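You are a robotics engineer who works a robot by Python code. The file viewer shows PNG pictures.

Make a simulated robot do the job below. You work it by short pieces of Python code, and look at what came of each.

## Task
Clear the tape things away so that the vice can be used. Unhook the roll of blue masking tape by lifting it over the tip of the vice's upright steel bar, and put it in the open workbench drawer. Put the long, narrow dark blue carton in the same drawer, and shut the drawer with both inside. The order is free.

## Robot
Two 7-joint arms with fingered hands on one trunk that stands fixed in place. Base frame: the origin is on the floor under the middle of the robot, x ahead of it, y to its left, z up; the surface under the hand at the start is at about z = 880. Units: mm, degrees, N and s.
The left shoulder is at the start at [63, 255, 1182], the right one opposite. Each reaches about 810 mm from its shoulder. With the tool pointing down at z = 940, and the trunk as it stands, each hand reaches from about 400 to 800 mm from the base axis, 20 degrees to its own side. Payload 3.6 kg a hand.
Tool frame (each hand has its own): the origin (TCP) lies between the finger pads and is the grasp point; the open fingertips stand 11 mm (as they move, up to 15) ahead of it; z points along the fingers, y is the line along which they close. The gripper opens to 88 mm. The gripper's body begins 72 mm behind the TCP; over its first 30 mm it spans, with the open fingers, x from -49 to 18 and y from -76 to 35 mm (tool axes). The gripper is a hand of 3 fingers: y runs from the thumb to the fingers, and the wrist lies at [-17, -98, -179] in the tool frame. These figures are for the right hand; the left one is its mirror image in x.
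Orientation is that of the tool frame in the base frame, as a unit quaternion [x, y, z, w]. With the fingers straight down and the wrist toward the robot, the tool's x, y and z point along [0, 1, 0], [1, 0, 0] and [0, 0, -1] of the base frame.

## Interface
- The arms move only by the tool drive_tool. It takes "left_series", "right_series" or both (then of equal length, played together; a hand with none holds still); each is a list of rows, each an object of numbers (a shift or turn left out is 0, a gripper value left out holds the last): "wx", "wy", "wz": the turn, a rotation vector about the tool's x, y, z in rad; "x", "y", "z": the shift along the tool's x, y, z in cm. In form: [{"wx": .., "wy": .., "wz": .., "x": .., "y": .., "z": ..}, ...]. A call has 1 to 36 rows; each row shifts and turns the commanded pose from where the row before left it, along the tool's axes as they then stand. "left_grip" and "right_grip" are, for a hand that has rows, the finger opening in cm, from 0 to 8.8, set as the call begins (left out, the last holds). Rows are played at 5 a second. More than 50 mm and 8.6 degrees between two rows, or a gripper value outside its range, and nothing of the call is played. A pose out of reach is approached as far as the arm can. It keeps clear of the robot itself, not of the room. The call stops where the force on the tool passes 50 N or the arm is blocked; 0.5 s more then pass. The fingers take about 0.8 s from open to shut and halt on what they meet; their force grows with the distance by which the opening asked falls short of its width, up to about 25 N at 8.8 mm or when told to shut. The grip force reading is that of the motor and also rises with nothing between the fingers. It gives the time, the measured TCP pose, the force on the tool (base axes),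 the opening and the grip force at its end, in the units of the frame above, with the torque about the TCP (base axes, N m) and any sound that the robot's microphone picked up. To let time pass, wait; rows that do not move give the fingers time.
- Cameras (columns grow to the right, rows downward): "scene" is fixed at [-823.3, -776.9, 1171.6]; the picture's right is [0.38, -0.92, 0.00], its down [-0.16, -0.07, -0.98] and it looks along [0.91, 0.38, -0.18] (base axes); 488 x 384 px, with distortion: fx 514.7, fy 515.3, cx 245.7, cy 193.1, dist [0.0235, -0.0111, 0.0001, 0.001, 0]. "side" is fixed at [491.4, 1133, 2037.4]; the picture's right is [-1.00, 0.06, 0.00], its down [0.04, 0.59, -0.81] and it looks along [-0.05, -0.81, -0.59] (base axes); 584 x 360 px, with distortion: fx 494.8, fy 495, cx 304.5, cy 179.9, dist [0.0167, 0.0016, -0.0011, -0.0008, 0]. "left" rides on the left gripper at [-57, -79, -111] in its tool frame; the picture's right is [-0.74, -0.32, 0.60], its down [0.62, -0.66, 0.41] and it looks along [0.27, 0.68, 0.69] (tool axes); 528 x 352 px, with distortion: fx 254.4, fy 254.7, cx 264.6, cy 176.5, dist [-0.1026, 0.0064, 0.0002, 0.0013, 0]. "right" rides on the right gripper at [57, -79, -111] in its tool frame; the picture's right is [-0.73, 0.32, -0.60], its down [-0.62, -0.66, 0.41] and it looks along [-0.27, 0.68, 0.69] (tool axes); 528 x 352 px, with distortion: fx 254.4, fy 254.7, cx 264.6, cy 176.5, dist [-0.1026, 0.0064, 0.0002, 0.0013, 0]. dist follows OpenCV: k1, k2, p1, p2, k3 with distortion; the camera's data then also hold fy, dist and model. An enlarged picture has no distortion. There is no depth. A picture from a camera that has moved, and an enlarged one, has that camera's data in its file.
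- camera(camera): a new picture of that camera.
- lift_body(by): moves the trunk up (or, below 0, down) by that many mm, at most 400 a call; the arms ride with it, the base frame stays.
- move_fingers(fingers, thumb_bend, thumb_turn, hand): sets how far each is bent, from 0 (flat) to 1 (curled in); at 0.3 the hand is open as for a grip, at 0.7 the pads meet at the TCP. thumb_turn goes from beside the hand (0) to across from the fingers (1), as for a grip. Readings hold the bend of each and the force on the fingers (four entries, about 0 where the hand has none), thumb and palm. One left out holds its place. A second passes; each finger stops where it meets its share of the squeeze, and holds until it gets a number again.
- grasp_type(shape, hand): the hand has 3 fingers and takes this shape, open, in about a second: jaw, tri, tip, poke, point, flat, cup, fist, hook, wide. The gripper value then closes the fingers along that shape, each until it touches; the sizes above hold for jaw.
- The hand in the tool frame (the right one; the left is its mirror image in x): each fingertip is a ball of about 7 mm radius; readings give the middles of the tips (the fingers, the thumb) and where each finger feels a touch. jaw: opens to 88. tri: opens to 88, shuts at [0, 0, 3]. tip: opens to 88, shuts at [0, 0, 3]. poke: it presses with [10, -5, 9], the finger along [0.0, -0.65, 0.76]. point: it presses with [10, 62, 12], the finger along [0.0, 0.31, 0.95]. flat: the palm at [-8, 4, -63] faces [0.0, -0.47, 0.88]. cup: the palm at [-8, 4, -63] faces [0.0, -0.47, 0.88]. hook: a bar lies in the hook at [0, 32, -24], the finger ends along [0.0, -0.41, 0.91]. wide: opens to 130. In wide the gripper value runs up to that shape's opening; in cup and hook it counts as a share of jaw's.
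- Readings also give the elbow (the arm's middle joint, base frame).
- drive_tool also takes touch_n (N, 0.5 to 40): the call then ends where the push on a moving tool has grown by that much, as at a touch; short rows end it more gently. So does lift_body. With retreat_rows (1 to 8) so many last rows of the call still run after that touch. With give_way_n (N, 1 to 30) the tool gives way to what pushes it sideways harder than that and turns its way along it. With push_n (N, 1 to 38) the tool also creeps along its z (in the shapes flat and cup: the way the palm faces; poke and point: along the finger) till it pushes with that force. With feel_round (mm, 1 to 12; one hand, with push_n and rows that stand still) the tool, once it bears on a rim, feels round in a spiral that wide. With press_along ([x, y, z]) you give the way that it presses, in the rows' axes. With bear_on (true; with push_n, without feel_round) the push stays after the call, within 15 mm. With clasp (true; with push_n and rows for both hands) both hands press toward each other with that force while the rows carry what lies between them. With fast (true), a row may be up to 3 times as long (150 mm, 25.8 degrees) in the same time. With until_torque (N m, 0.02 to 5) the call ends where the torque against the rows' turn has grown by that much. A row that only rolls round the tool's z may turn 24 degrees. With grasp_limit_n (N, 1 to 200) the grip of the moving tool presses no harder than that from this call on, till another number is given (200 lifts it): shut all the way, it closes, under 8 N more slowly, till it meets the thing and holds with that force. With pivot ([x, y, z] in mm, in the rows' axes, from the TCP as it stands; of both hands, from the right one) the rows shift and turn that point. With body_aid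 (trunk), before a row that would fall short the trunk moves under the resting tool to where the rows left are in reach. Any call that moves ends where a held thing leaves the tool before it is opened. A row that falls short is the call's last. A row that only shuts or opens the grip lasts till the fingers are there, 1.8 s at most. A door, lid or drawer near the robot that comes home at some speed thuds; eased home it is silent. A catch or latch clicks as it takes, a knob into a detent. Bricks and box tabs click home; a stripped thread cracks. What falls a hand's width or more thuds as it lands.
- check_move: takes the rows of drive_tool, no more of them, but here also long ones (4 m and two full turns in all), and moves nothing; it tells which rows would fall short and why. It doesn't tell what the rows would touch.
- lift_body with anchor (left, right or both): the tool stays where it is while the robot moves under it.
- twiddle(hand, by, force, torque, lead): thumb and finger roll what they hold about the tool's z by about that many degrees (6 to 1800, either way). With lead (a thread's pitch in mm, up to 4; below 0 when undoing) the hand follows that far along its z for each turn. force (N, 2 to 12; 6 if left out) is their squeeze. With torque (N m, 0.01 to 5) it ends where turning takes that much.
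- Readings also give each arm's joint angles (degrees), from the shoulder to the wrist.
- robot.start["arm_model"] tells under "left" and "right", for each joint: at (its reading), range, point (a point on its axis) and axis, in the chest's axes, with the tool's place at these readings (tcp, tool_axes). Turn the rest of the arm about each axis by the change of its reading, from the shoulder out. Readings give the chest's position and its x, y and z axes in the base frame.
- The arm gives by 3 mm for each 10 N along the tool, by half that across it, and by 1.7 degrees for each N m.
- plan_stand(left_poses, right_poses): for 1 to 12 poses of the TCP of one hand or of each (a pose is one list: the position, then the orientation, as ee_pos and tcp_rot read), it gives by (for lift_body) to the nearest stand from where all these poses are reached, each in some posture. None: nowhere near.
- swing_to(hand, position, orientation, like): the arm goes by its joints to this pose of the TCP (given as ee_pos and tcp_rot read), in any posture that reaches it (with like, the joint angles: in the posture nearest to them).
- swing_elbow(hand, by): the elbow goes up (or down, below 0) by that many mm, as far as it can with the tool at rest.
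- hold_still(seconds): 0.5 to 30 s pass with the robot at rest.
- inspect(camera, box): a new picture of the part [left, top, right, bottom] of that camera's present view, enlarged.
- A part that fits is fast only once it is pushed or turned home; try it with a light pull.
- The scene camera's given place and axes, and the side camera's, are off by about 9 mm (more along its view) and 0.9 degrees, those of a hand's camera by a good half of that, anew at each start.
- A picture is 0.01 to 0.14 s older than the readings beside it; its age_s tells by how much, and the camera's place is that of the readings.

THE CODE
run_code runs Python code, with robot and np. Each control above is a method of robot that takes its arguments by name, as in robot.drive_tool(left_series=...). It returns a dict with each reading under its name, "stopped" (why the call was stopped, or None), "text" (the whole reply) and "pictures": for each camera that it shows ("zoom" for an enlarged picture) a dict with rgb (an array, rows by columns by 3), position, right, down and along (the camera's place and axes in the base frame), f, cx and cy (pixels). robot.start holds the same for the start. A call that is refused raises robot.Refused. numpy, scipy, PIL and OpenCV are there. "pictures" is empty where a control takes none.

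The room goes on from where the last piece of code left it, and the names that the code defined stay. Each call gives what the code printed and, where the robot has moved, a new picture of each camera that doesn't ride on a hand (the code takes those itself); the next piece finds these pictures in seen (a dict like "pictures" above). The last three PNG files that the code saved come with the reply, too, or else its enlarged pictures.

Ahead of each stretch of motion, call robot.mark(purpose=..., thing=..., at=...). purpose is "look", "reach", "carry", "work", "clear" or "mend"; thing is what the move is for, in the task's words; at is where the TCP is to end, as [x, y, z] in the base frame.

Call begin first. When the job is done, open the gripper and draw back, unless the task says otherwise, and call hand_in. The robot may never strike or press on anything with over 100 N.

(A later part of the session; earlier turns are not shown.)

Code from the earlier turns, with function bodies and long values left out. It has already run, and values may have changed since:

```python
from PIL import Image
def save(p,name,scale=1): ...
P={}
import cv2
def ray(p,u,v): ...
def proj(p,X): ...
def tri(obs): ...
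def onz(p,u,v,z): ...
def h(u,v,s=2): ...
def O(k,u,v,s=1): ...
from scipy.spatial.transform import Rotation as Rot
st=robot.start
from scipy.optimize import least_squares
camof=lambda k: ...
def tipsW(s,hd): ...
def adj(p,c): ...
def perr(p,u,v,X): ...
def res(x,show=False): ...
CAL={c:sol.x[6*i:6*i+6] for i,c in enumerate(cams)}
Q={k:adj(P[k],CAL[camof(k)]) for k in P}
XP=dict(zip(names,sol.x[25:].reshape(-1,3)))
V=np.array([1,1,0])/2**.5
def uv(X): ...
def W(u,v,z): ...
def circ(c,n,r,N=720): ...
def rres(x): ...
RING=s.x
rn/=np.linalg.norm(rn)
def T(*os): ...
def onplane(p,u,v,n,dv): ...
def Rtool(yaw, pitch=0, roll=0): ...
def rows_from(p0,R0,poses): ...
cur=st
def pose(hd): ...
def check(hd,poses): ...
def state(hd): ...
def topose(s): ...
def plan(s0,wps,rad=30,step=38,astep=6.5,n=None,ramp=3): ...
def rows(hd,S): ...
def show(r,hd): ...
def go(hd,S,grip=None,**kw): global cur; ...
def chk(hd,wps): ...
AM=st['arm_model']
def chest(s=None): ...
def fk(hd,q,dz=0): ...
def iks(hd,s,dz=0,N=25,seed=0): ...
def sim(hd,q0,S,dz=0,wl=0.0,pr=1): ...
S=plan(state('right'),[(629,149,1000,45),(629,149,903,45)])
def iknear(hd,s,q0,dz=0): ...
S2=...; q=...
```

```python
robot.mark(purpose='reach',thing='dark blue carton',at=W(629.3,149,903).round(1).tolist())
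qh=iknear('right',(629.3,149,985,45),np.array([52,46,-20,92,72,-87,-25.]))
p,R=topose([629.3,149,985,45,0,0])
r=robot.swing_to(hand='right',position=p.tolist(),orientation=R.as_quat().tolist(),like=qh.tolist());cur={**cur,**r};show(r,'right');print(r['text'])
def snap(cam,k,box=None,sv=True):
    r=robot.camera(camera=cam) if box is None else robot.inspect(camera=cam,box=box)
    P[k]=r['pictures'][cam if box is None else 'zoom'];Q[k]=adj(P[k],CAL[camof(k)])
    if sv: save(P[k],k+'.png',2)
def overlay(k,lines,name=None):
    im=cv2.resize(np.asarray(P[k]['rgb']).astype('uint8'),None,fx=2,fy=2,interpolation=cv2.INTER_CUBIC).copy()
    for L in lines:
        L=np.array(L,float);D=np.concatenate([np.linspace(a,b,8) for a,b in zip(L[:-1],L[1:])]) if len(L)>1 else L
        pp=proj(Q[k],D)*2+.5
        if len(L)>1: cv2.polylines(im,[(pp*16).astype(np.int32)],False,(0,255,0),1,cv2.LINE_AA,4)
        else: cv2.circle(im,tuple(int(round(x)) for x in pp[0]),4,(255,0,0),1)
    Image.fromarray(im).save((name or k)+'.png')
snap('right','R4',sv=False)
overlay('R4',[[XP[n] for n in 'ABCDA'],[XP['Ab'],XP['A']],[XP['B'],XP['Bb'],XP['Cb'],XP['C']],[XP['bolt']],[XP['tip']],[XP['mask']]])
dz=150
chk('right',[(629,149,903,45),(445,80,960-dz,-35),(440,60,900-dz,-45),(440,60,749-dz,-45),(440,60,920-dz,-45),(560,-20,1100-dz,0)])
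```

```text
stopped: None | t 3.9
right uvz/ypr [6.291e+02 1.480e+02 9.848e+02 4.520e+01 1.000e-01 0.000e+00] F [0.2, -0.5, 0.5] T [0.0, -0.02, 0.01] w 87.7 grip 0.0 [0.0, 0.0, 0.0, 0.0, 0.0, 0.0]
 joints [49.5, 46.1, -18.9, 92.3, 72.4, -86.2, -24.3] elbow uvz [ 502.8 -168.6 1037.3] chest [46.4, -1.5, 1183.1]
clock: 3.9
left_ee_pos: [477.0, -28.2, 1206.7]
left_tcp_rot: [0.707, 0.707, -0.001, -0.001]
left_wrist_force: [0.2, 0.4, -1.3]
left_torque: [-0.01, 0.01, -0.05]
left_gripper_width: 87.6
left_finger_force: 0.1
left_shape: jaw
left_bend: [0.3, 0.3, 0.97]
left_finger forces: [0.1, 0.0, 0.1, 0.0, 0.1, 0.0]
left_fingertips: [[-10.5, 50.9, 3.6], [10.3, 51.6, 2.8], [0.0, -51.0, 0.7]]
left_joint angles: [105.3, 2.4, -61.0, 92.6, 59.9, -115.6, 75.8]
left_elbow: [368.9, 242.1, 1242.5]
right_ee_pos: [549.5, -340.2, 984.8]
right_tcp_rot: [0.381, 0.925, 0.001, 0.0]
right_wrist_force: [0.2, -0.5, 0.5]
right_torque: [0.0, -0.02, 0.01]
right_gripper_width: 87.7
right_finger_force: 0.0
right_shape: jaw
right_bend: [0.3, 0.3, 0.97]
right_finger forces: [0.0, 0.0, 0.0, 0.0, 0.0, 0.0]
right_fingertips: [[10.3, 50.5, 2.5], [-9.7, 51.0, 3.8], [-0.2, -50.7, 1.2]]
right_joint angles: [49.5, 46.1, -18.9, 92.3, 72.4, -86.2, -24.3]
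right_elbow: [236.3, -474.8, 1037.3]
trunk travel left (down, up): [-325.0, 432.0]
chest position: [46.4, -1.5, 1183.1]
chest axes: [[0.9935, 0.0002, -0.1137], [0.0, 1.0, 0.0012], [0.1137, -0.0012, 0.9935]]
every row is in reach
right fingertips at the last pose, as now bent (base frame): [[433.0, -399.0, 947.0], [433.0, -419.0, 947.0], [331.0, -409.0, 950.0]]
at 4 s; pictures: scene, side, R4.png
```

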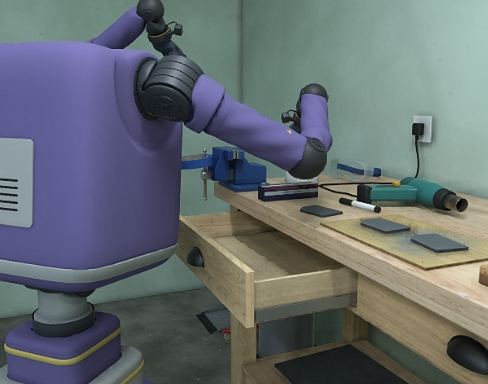

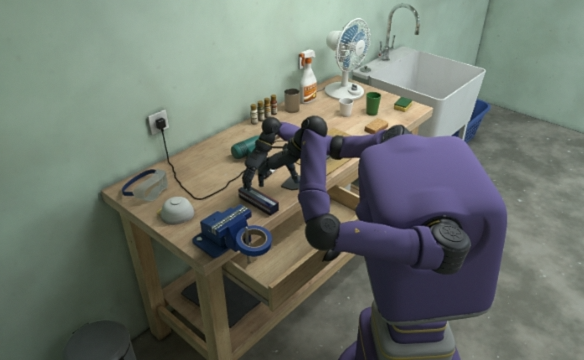

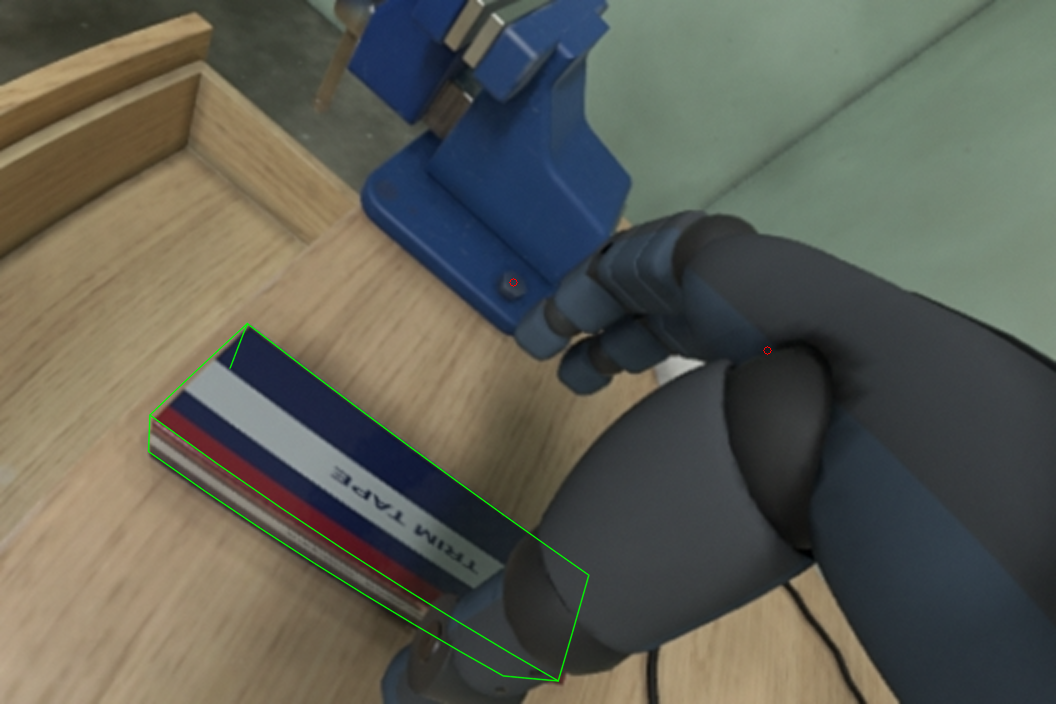

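```python
r=go('right',plan(state('right'),[(629.3,149,905,45)],step=24,ramp=2),grip=7.4)
if r['stopped'] is None:
    r=go('right',[{}],grip=0,grasp_limit_n=15)
    print(r['text'])
snap('right','R5')
```

```text
stopped: None | t 5.4
right uvz/ypr [ 6.290e+02  1.494e+02  9.056e+02  4.470e+01 -0.000e+00  4.000e-01] F [0.6, 0.1, 0.1] T [0.0, 0.02, 0.01] w 75.3 grip 0.1 [0.0, 0.0, 0.1, 0.1, 0.1, 0.1]
 joints [40.8, 44.5, -19.6, 89.5, 69.4, -77.0, -29.2] elbow uvz [ 481.9 -173.9 1010.4] chest [46.4, -1.4, 1183.1]
stopped: None | t 7.3
right uvz/ypr [ 6.293e+02  1.493e+02  9.059e+02  4.470e+01 -1.000e-01  2.000e-01] F [-0.4, 1.1, 0.6] T [0.01, 0.0, -0.05] w 39.9 grip 14.7 [4.6, 4.5, 0.0, 0.0, 9.1, 0.0]
 joints [40.8, 44.5, -19.6, 89.5, 69.4, -77.1, -29.2] elbow uvz [ 481.9 -173.9 1010.4] chest [46.4, -1.5, 1183.1]
clock: 7.3
left_ee_pos: [477.1, -28.3, 1206.6]
left_tcp_rot: [0.707, 0.707, -0.001, -0.001]
left_wrist_force: [0.1, -0.4, 0.4]
left_mean force: [0.1, -0.02, 0.06]
left_torque: [-0.03, -0.02, 0.0]
left_gripper_width: 87.6
left_finger_force: 0.2
left_shape: jaw
left_bend: [0.3, 0.3, 0.97]
left_finger forces: [0.1, 0.1, 0.0, 0.0, 0.1, 0.1]
left_fingertips: [[-10.5, 50.9, 3.6], [10.3, 51.6, 2.8], [0.0, -51.0, 0.7]]
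left_joint angles: [105.3, 2.4, -61.0, 92.6, 59.9, -115.6, 75.8]
left_elbow: [368.9, 242.1, 1242.5]
right_ee_pos: [550.5, -339.4, 905.9]
right_tcp_rot: [0.385, 0.923, 0.0, -0.002]
right_wrist_force: [-0.4, 1.1, 0.6]
right_mean force: [0.06, -0.07, -0.06]
right_torque: [0.01, 0.0, -0.05]
right_gripper_width: 39.9
right_finger_force: 14.7
right_shape: jaw
right_bend: [0.53, 0.5, 1.0]
right_finger forces: [4.6, 4.5, 0.0, 0.0, 9.1, 0.0]
right_fingertips: [[10.8, 26.3, 2.5], [-9.3, 26.3, 3.6], [-0.7, -28.9, 2.6]]
right_touch: [[9.6, 20.2, 3.4], [-10.0, 20.7, 2.5], [0.1, -23.3, 2.3]]
right_joint angles: [40.8, 44.5, -19.6, 89.5, 69.4, -77.1, -29.2]
right_elbow: [217.8, -463.7, 1010.4]
right joints allow a turn about the tool's z of: [100.0, -130.0]
trunk travel left (down, up): [-325.0, 432.0]
chest position: [46.4, -1.5, 1183.1]
chest axes: [[0.9935, 0.0001, -0.1137], [0.0, 1.0, 0.0012], [0.1137, -0.0012, 0.9935]]
at 7 s; pictures: scene, side, R5.png
```

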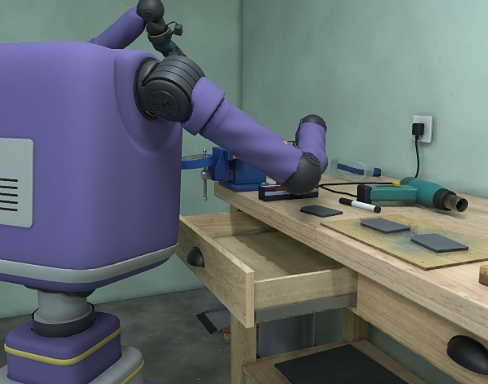

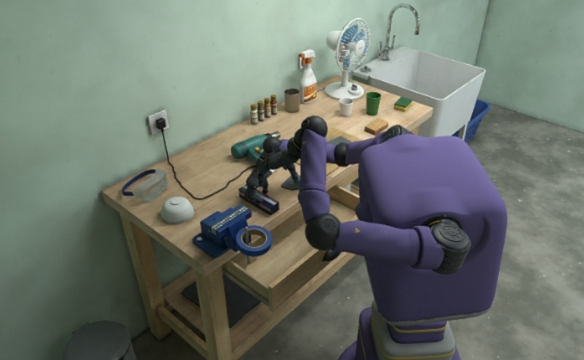

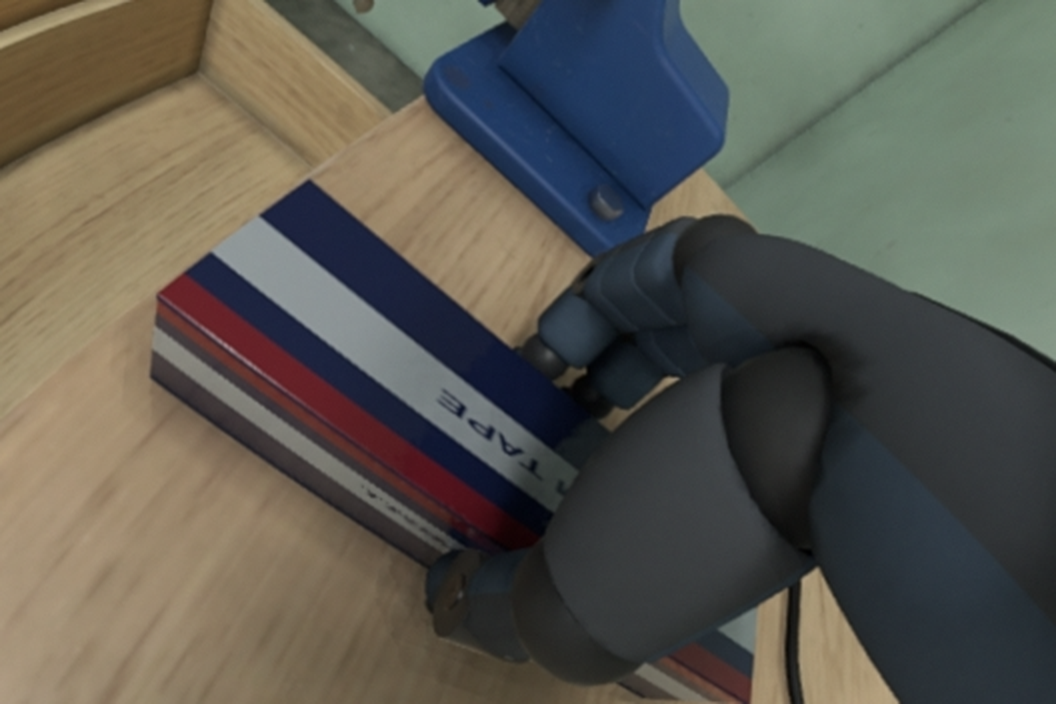

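```python
robot.mark(purpose='carry',thing='dark blue carton',at=W(441,55,750).round(1).tolist())
r=robot.lift_body(by=150);cur={**cur,**r};show(r,'right');print(state('left').round(1),r['chest axes'],r.get('right_touch'))
snap('right','R6')
chk('right',[(445,70,965,-40),(441,55,900,-45),(441,55,749,-45),(441,55,920,-45),(560,-20,1100,0)])
```

```text
stopped: None | t 9.7
right uvz/ypr [ 6.2980e+02  1.5030e+02  1.0546e+03  4.4700e+01 -2.0000e-01 -2.0000e-01] F [0.4, 0.6, -0.4] T [0.0, 0.0, -0.01] w 37.5 grip 14.7 [6.8, 7.2, 0.1, 0.0, 14.1, 0.1]
 joints [42.3, 40.8, -22.7, 80.8, 67.9, -76.6, -32.8] elbow uvz [ 467.3 -170.5 1166.2] chest [17.2, -0.8, 1332.5]
[ 3.564e+02  3.189e+02  1.355e+03  0.000e+00 -2.000e-01  1.000e-01] [[0.9994, 0.0, -0.0347], [0.0, 1.0, 0.0012], [0.0347, -0.0012, 0.9994]] [[10.4, 20.5, 2.8], [-9.9, 20.4, 2.3], [0.9, -24.3, 2.3]]
every row is in reach
right fingertips at the last pose, as now bent (base frame): [[406.0, -400.0, 1097.0], [406.0, -420.0, 1097.0], [352.0, -411.0, 1098.0]]
at 10 s; pictures: scene, side, R6.png
```

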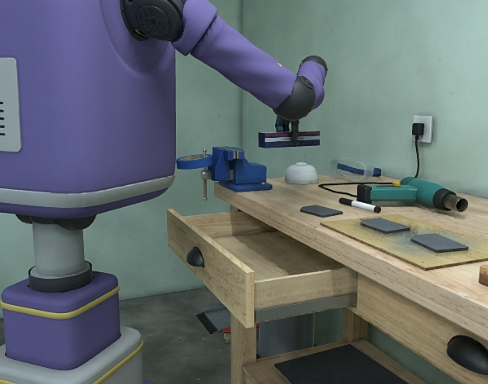

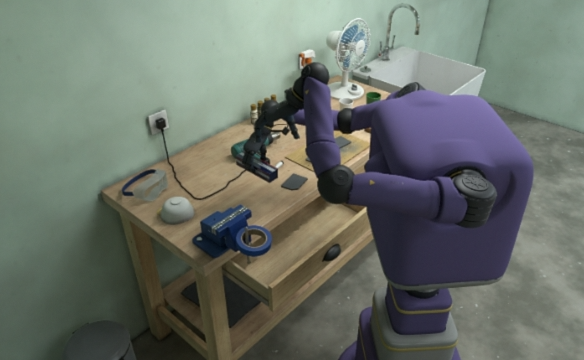

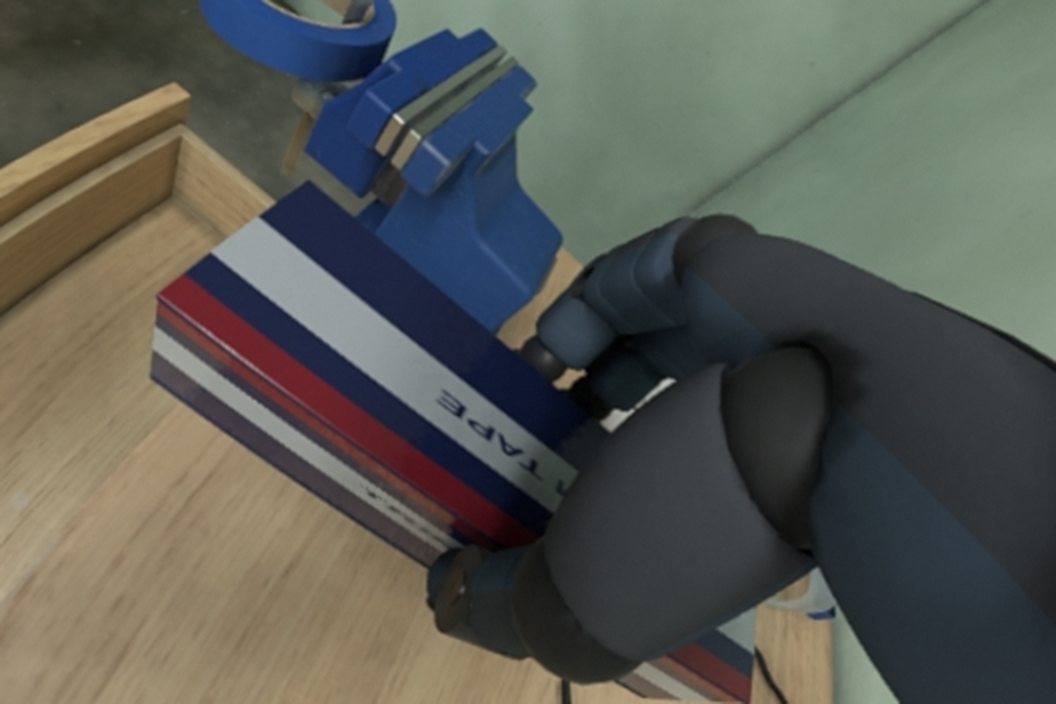

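```python
print('floor FL',T(('R2',266,505,2),('L2',416,382,2),('R4',188,147,2),('R6',174,196,2),('R5',202,73,2)))
S=plan(state('right'),[(452,55,965,-45),(450,45,775,-45)],rad=45,step=36,astep=7)
print(len(S));rr=robot.check_move(right_series=rows('right',S));print(rr['text'])
if 'every row' in rr['text']:
    r=go('right',S);print(r.get('right_touch'))
    snap('right','R7');snap('scene','c8',[170,130,400,330]);snap('side','s8',[240,130,400,290])
```

```text
floor FL (array([365.1, 366.4, 724.7]), [1.8, 1.7, 0.3, 0.7, 1.7])
20
every row is in reach
right fingertips at the last pose, as now bent (base frame): [[374.0, -297.0, 773.0], [360.0, -311.0, 772.0], [329.0, -266.0, 774.0]]
stopped: None | t 14.2
right uvz/ypr [ 4.504e+02  4.450e+01  7.754e+02 -4.470e+01 -1.000e-01 -3.000e-01] F [0.4, -0.8, 0.1] T [0.0, -0.01, -0.03] w 37.2 grip 14.7 [6.8, 7.0, 0.0, 0.0, 14.1, 0.0]
 joints [-5.1, 22.2, -29.1, 96.1, -21.7, -72.2, 84.2] elbow uvz [ 269.5 -240.  1038.3] chest [14.9, -0.0, 1333.4]
[[9.9, 20.5, 2.7], [-9.4, 21.1, 3.3], [0.3, -24.1, 1.6]]
at 14 s; pictures: scene, side, R7.png, c8.png, s8.png
```

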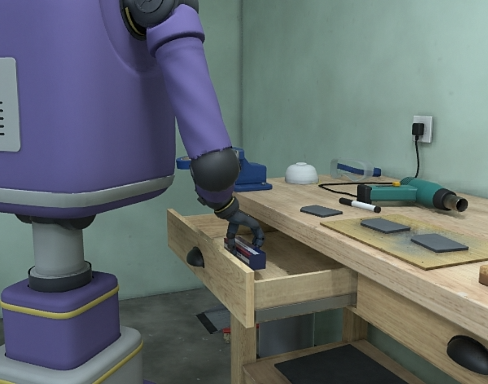

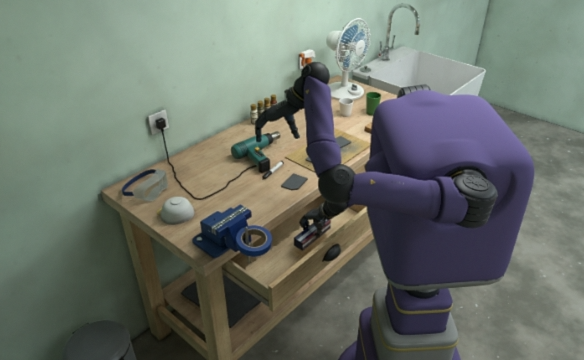

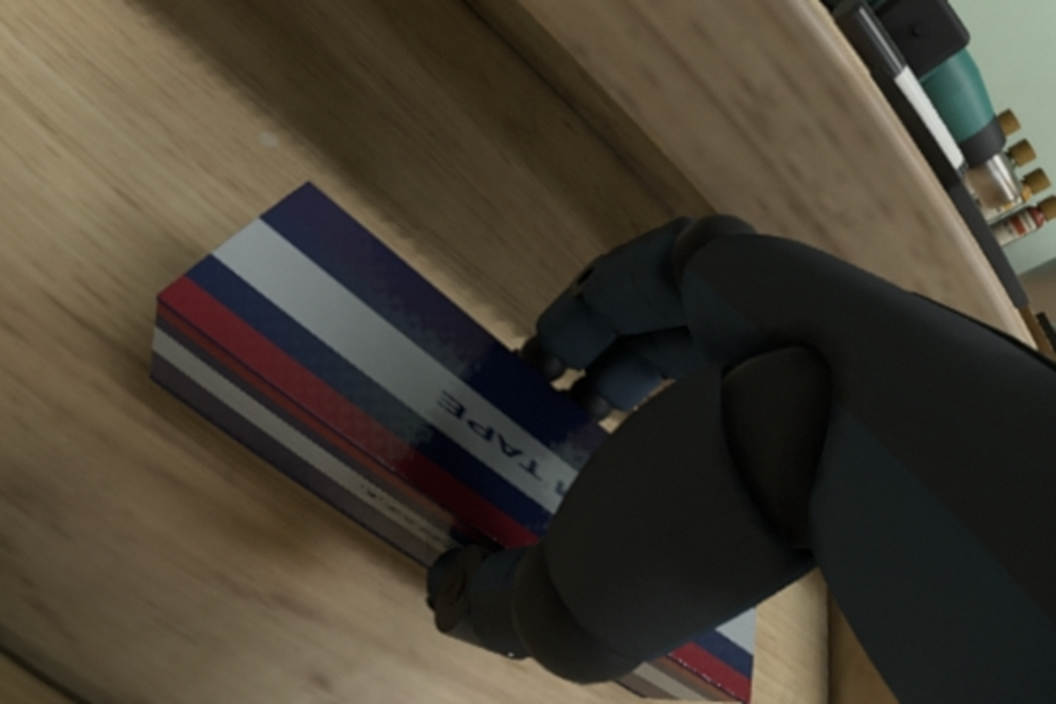

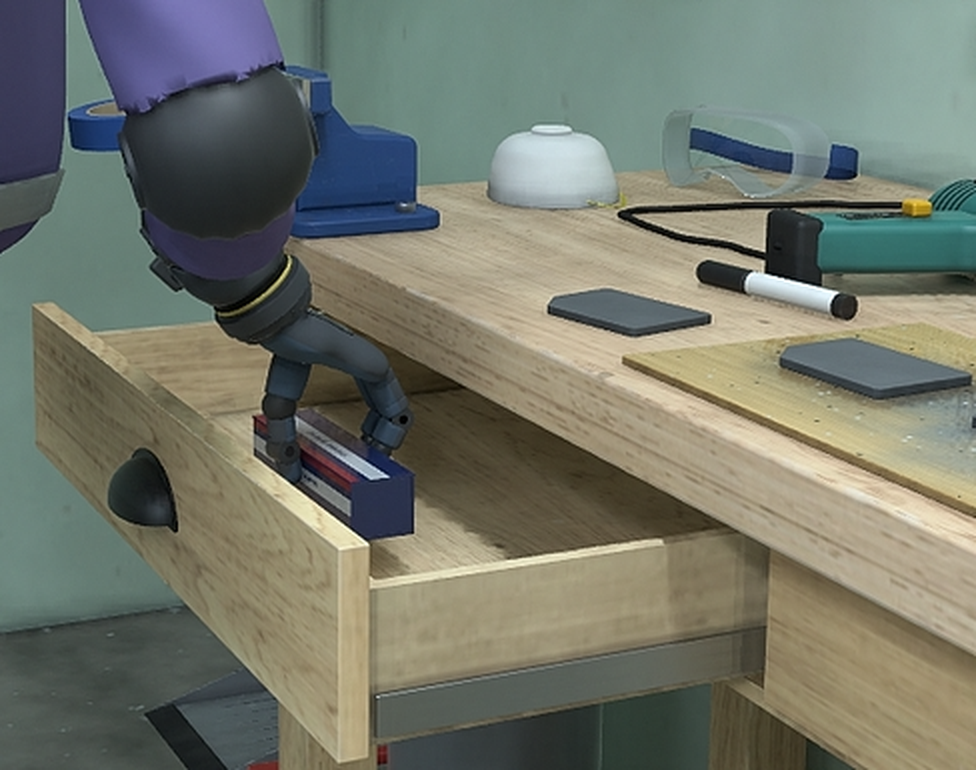

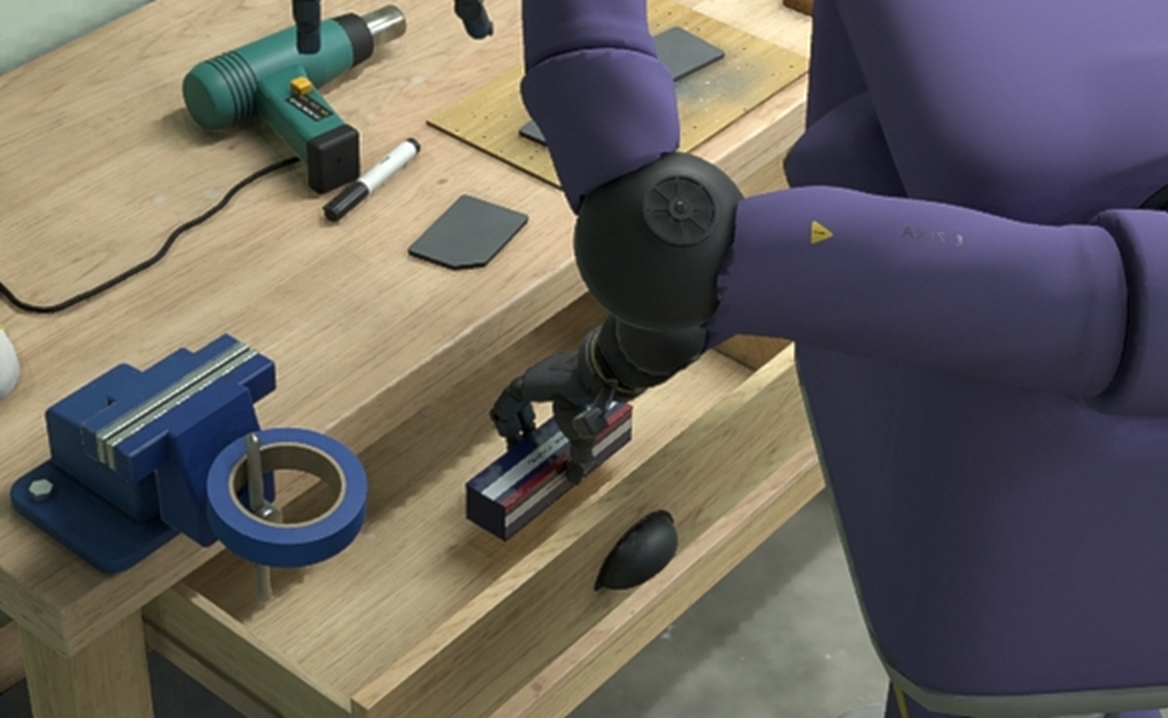

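```python
s0=state('right')
for nm,pt in dict(knuckle=(385,352),back=(350,328),pip=(403,395),dip=(415,420),flange_low=(222,335),thumb=(263,405)).items():
    a=onplane(Q['c8'],*h(*pt),V,44);print(nm,'y',round(a[0]-s0[0]),'z',round(s0[2]-a[2]))
S=np.array([[450,45,z,-45,0,0] for z in (770,765,760,756,753,750,748,746,744,742)],float)
r=go('right',S,touch_n=3);print(r.get('right_touch'))
snap('right','R8')
```

```text
knuckle y 38 z -75
back y 13 z -94
pip y 51 z -44
dip y 60 z -26
flange_low y -76 z -97
thumb y -49 z -48
stopped: stopped in row 10 (right hand): the force on the tool changed by as much as was asked; the commanded pose now lies on the row's line, as far along as the tool got | t 16.8
right uvz/ypr [ 4.483e+02  4.530e+01  7.463e+02 -4.530e+01  1.000e-01  2.000e-01] F [-0.2, 0.0, 0.5] T [0.01, -0.02, 0.02] w 37.2 grip 15.2 [6.9, 7.2, 0.0, 0.0, 14.0, 0.1]
 joints [-4.4, 20.1, -29.5, 88.9, -24.2, -67.0, 87.3] elbow uvz [ 262.2 -228.7 1033.1] chest [14.9, 0.1, 1333.3]
[[10.2, 20.4, 2.6], [-9.7, 21.6, 3.6], [0.2, -23.9, 2.4]]
at 17 s; pictures: scene, side, R8.png
```

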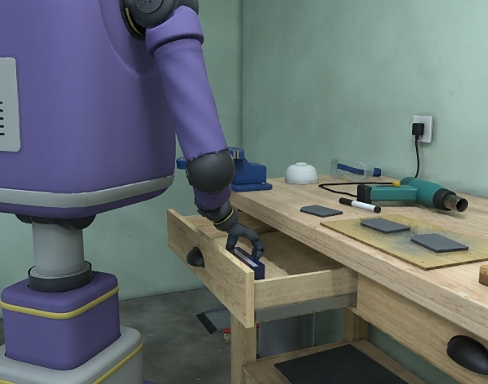

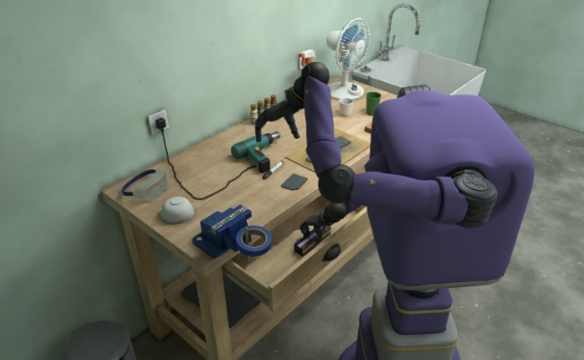

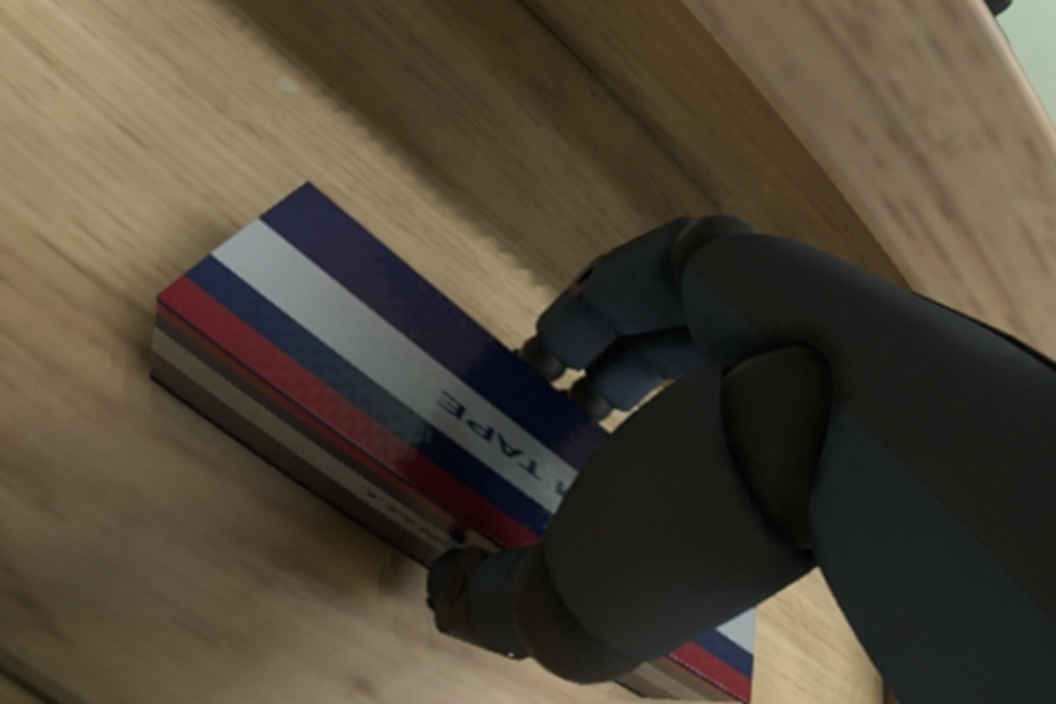

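```python
SR=plan(state('right'),[(446,45,950,-45),(560,-10,1160,5)],rad=60,step=38)
SL=plan(state('left'),[(373,369,1195,-45,5)],n=len(SR))
print(len(SR),len(SL))
rr=robot.check_move(right_series=rows('right',SR),left_series=rows('left',SL));print(rr['text'])
qr=sim('right',cur['right_joint angles'],SR,wl=.15,pr=4)
ql=sim('left',cur['left_joint angles'],SL,wl=.15,pr=4)
keep=cur
cur={**cur,'chest position':st['chest position'],'chest axes':st['chest axes']}
print('lowered');sim('right',qr,[SR[-1]-[0,0,150,0,0,0]],wl=.15)
S=plan([373,369,1045,-45,5,0],[(374,369,968,-45,5),(378,369,1060,-45,0),(395,225,1040,-45,0),(410,225,800,-45,0),(448,225,738,-45,0),(440,225,880,-45,0),(265,280,890,-45,30),(265,280,752,-45,35),(530,280,752,-45,35)])
sim('left',ql,S,wl=.15,pr=3)
cur=keep
```

```text
16 16
every row is in reach
left fingertips at the last pose, as now bent (base frame): [[552.0, -45.0, 1198.0], [566.0, -31.0, 1198.0], [487.0, 34.0, 1191.0]]
right fingertips at the last pose, as now bent (base frame): [[413.0, -393.0, 1156.0], [415.0, -413.0, 1156.0], [360.0, -407.0, 1157.0]]
[448.  45. 757. -45.   0.] [ -4.  21. -29.  91. -23. -68.  86.] elb [ 265. -230. 1036.] 0.0
[447.  45. 880. -45.   0.] [ -6.  25. -25. 117. -17. -89.  76.] elb [ 280. -252. 1046.] 0.0
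[ 480.   29. 1012.  -30.    0.] [  -1.   37.  -13.  137.    6. -100.   58.] elb [ 342. -276. 1081.] 0.0
[ 536.    2. 1116.   -6.    0.] [  2.  52.  11. 135.  45. -93.  33.] elb [ 399. -312. 1147.] 0.0
[ 560.  -10. 1160.    5.    0.] [  6.  57.  17. 128.  60. -92.  20.] elb [ 419. -317. 1176.] 0.0
[ 3.570e+02  3.190e+02  1.353e+03 -1.000e+00 -0.000e+00] [  97.   -0.  -58.   85.   52. -114.   66.] elb [  78.  405. 1375.] 0.0
[ 3.610e+02  3.320e+02  1.311e+03 -1.200e+01  1.000e+00] [  91.    6.  -60.   91.   52. -104.   58.] elb [  58.  430. 1343.] 0.0
[ 366.  347. 1264.  -26.    3.] [ 84.  12. -61.  95.  53. -91.  46.] elb [  32.  450. 1307.] 0.0
[ 371.  362. 1216.  -39.    4.] [ 78.  16. -62.  94.  56. -79.  30.] elb [   9.  461. 1274.] 0.0
[ 373.  369. 1195.  -45.    5.] [ 76.  18. -62.  92.  59. -73.  22.] elb [1.000e+00 4.640e+02 1.261e+03] 0.0
lowered
[ 560.  -10. 1010.    5.    0.] [  3.  56.  27. 134.  62. -94.  19.] elb [ 424. -310. 1014.] 0.0
[ 373.  369. 1034.  -45.    5.] [ 77.  20. -62. 101.  56. -76.  27.] elb [  12.  488. 1094.] 0.0
[ 376.  369. 1021.  -45.    2.] [ 77.  18. -63.  98.  57. -77.  26.] elb [  19.  484. 1094.] 0.0
[ 388.  284. 1048.  -45.    0.] [ 82.   8. -65.  99.  55. -85.  37.] elb [  70.  452. 1116.] 0.0
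[399. 225. 979. -45.   0.] [ 76.   2. -74.  98.  46. -81.  44.] elb [  88.  422. 1081.] 0.0
[406. 225. 868. -45.   0.] [ 67.   2. -82.  91.  36. -68.  43.] elb [  70.  407. 1029.] 0.0
[434. 225. 762. -45.   0.] [ 59.  -5. -87.  68.  31. -51.  39.] elb [ 78. 362. 996.] 0.0
[442. 225. 848. -45.   0.] [ 67.  -4. -83.  78.  37. -62.  39.] elb [  91.  382. 1031.] 0.0
[354. 252. 885. -45.  15.] [ 60.  18. -81. 112.  19. -63.  50.] elb [  -9.  450. 1002.] 0.0
[265. 280. 860. -45.  31.] [ 40.  39. -79. 127. -12. -44.  59.] elb [-154.  454.  967.] 0.0
[280. 280. 755. -45.  35.] [ 24.  31. -70. 104. -37. -23.  69.] elb [-168.  389.  915.] 0.0
[392. 280. 752. -45.  35.] [ 36.  15. -73.  83. -31. -20.  68.] elb [-60. 374. 915.] 0.0
[498. 280. 752. -45.  35.] [ 43.  -6. -66.  50. -36.  -8.  70.] elb [ 44. 319. 941.] 0.0
[530. 280. 752. -45.  35.] [ 44. -19. -48.  31. -44.   3.  60.] elb [ 85. 276. 964.] 0.0
at 17 s; pictures: scene, side
```

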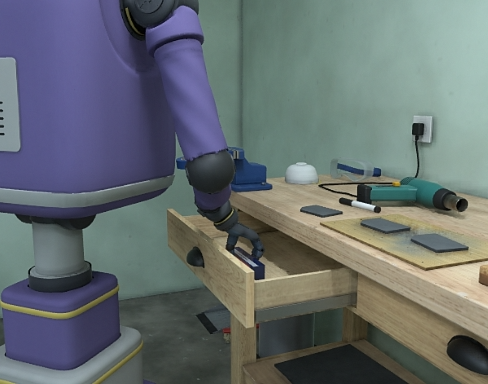

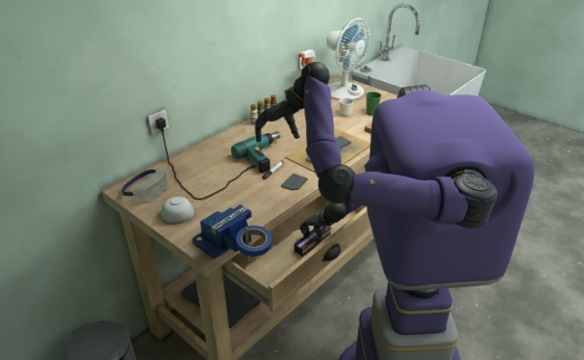

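```python
robot.mark(purpose='clear',thing='dark blue carton',at=W(580,-10,1165).round(1).tolist())
r=go('right',[{}],grip=6.8)
SR=plan(state('right'),[(445,45,950,-45),(580,-10,1165,5)],rad=60,step=38)
SL=plan(state('left'),[(373,369,1195,-45,5)],n=len(SR))
if r['right_gripper_width']>58:
    r=robot.drive_tool(right_series=rows('right',SR),left_series=rows('left',SL),left_grip=4.8);cur={**cur,**r};show(r,'right');show(r,'left')
    if r['stopped'] is None:
        robot.mark(purpose='reach',thing='roll of blue masking tape',at=W(375,369,970).round(1).tolist())
        r=robot.lift_body(by=-150);cur={**cur,**r};show(r,'right');show(r,'left');print(r['left_fingertips'])
        snap('left','L3',sv=False)
        c=RING[:3]
        overlay('L3',[circ(c,rn,RING[5],60),circ(c,rn,RING[6],60),[XP['tip']],[XP['bolt']],[XP['jawL_front']],[XP['ftl_out']]])
        snap('side','s9',[190,150,370,300])
```

```text
stopped: None | t 18.6
right uvz/ypr [ 4.494e+02  4.500e+01  7.451e+02 -4.530e+01 -0.000e+00  3.000e-01] F [1.0, -0.5, -0.4] T [-0.01, 0.01, -0.01] w 68.7 grip 0.1 [0.1, 0.0, 0.0, 0.1, 0.1, 0.1]
 joints [-4.3, 20.0, -29.4, 88.6, -24.2, -66.8, 87.3] elbow uvz [ 265.1 -225.6 1034.2] chest [14.9, 0.1, 1333.4]
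stopped: None | t 23.0
right uvz/ypr [ 581.   -10.4 1164.8    4.9   -0.     0. ] F [-0.2, -0.3, -0.3] T [-0.01, -0.02, 0.0] w 68.7 grip 0.1 [0.2, 0.0, 0.0, 0.0, 0.0, 0.0]
 joints [9.9, 57.7, 16.0, 124.8, 60.5, -92.0, 17.4] elbow uvz [ 428.9 -312.3 1180. ] chest [15.1, -0.3, 1333.7]
stopped: None | t 23.0
left uvz/ypr [ 3.7030e+02  3.6890e+02  1.1979e+03 -4.5000e+01  4.9000e+00  1.0000e-01] F [0.5, 0.3, 0.1] T [-0.03, 0.03, -0.01] w 48.0 grip 0.0 [0.1, 0.0, 0.1, 0.1, 0.1, 0.1]
 joints [81.6, 21.1, -69.9, 94.2, 63.3, -68.6, 25.9] elbow uvz [  -5.6  474.7 1290. ] chest [15.1, -0.3, 1333.7]
stopped: None | t 25.4
right uvz/ypr [ 578.3   -9.5 1016.     4.9   -0.     0. ] F [0.4, -0.2, 0.2] T [0.04, 0.0, -0.03] w 68.7 grip 0.1 [0.0, 0.0, 0.1, 0.0, 0.0, 0.0]
 joints [2.1, 61.0, 26.4, 130.6, 64.6, -89.4, 19.9] elbow uvz [ 432.6 -322.6 1042.9] chest [47.1, -2.1, 1183.2]
stopped: None | t 25.4
left uvz/ypr [ 3.6950e+02  3.6770e+02  1.0465e+03 -4.5000e+01  5.0000e+00  2.0000e-01] F [-0.1, -0.1, 0.6] T [0.01, 0.02, 0.0] w 48.0 grip 0.1 [0.0, 0.1, 0.0, 0.0, 0.0, 0.1]
 joints [73.3, 17.0, -54.0, 102.3, 52.9, -83.0, 23.8] elbow uvz [  21.1  474.5 1078.8] chest [47.1, -2.1, 1183.2]
[[-9.8, 31.1, 3.0], [10.0, 31.2, 2.5], [-0.2, -31.6, 3.0]]
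at 25 s; pictures: scene, side, L3.png, s9.png
```

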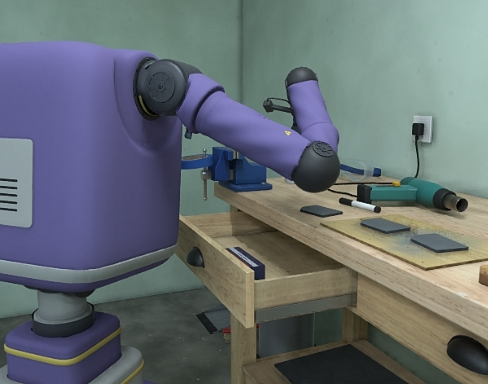

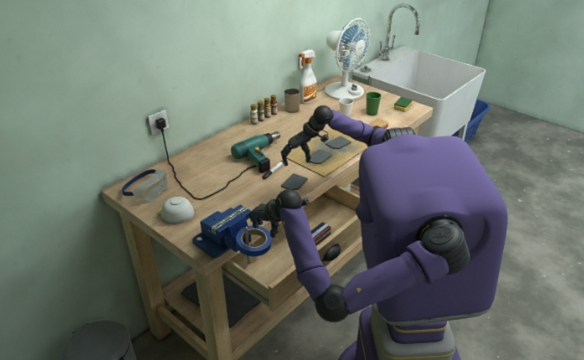

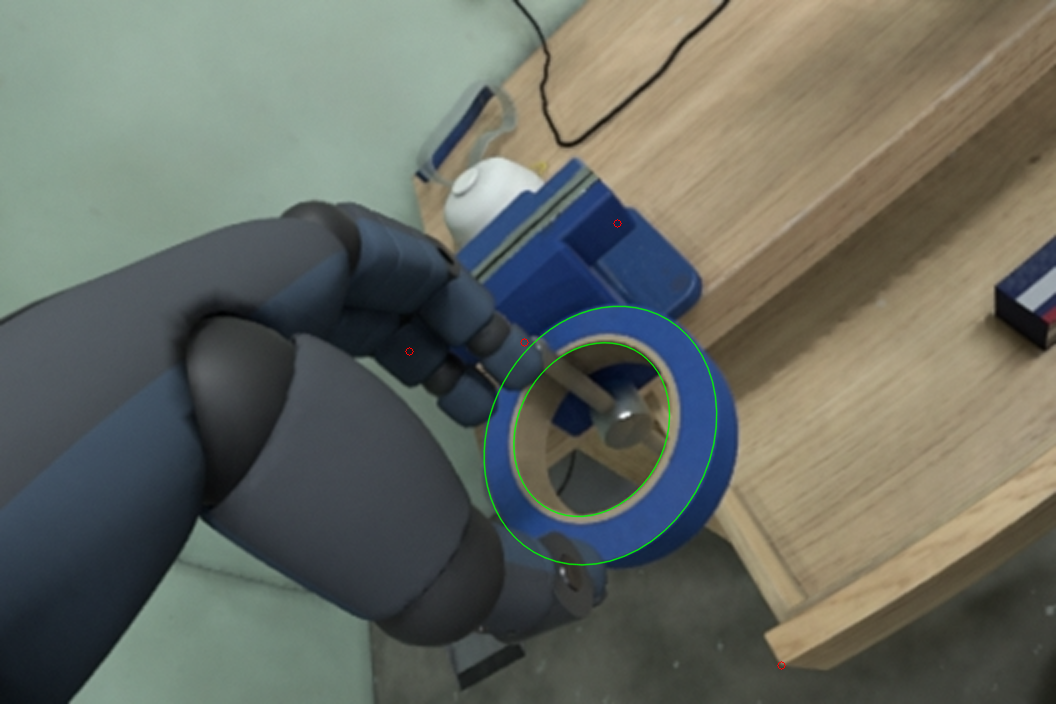

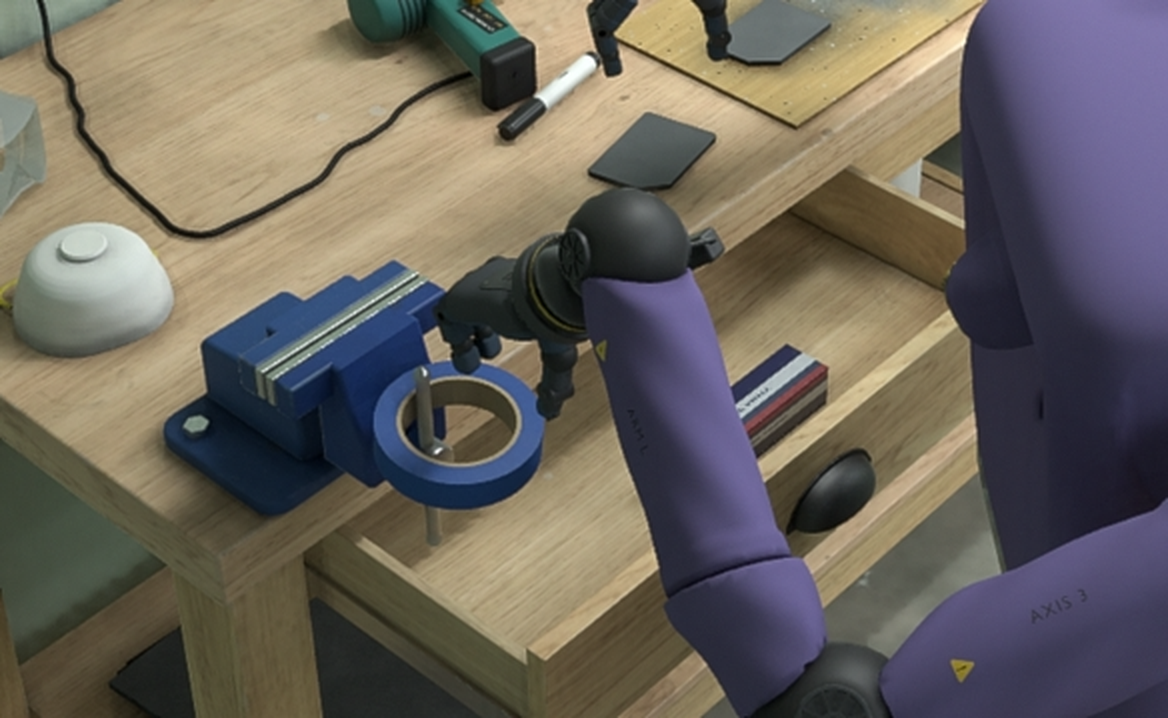

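```python
S=plan(state('left'),[(375,368.6,969.5,-45,6)],step=20,ramp=2)
r=go('left',S)
if r['stopped'] is None and np.linalg.norm(r['left_wrist_force'])<3:
    r=go('left',[{}],grip=0,grasp_limit_n=20);print(r.get('left_touch'),r['left_fingertips'],r.get('left_mean force'))
snap('left','L4');snap('side','s10',[215,195,305,275]);snap('scene','c9',[170,115,280,215])
```

```text
stopped: None | t 27.1
left uvz/ypr [ 3.767e+02  3.690e+02  9.695e+02 -4.490e+01  5.700e+00 -1.000e-01] F [0.3, 0.1, 0.2] T [-0.02, 0.04, 0.03] w 48.1 grip 0.1 [0.0, 0.0, 0.0, 0.0, 0.0, 0.0]
 joints [64.7, 18.3, -57.6, 100.9, 46.2, -73.9, 21.7] elbow uvz [  -3.1  464.1 1035.1] chest [47.4, -2.1, 1183.1]
stopped: None | t 29.2
left uvz/ypr [ 3.770e+02  3.688e+02  9.696e+02 -4.480e+01  5.900e+00 -2.000e-01] F [2.3, -0.6, -0.8] T [-0.03, 0.0, 0.07] w 11.8 grip 20.4 [12.6, 7.7, 0.1, 0.1, 18.2, 0.1]
 joints [64.7, 18.3, -57.6, 101.0, 46.0, -73.9, 22.0] elbow uvz [  -3.1  464.1 1035.1] chest [47.6, -2.2, 1183.1]
[[-11.3, 8.9, 3.3], [11.6, 7.2, 2.6], [0.7, -10.9, 1.7]] [[-9.9, 13.1, 2.9], [10.3, 13.4, 3.9], [-0.2, -16.0, 1.6]] [0.18, -0.11, 0.06]
at 29 s; pictures: scene, side, L4.png, s10.png, c9.png
```

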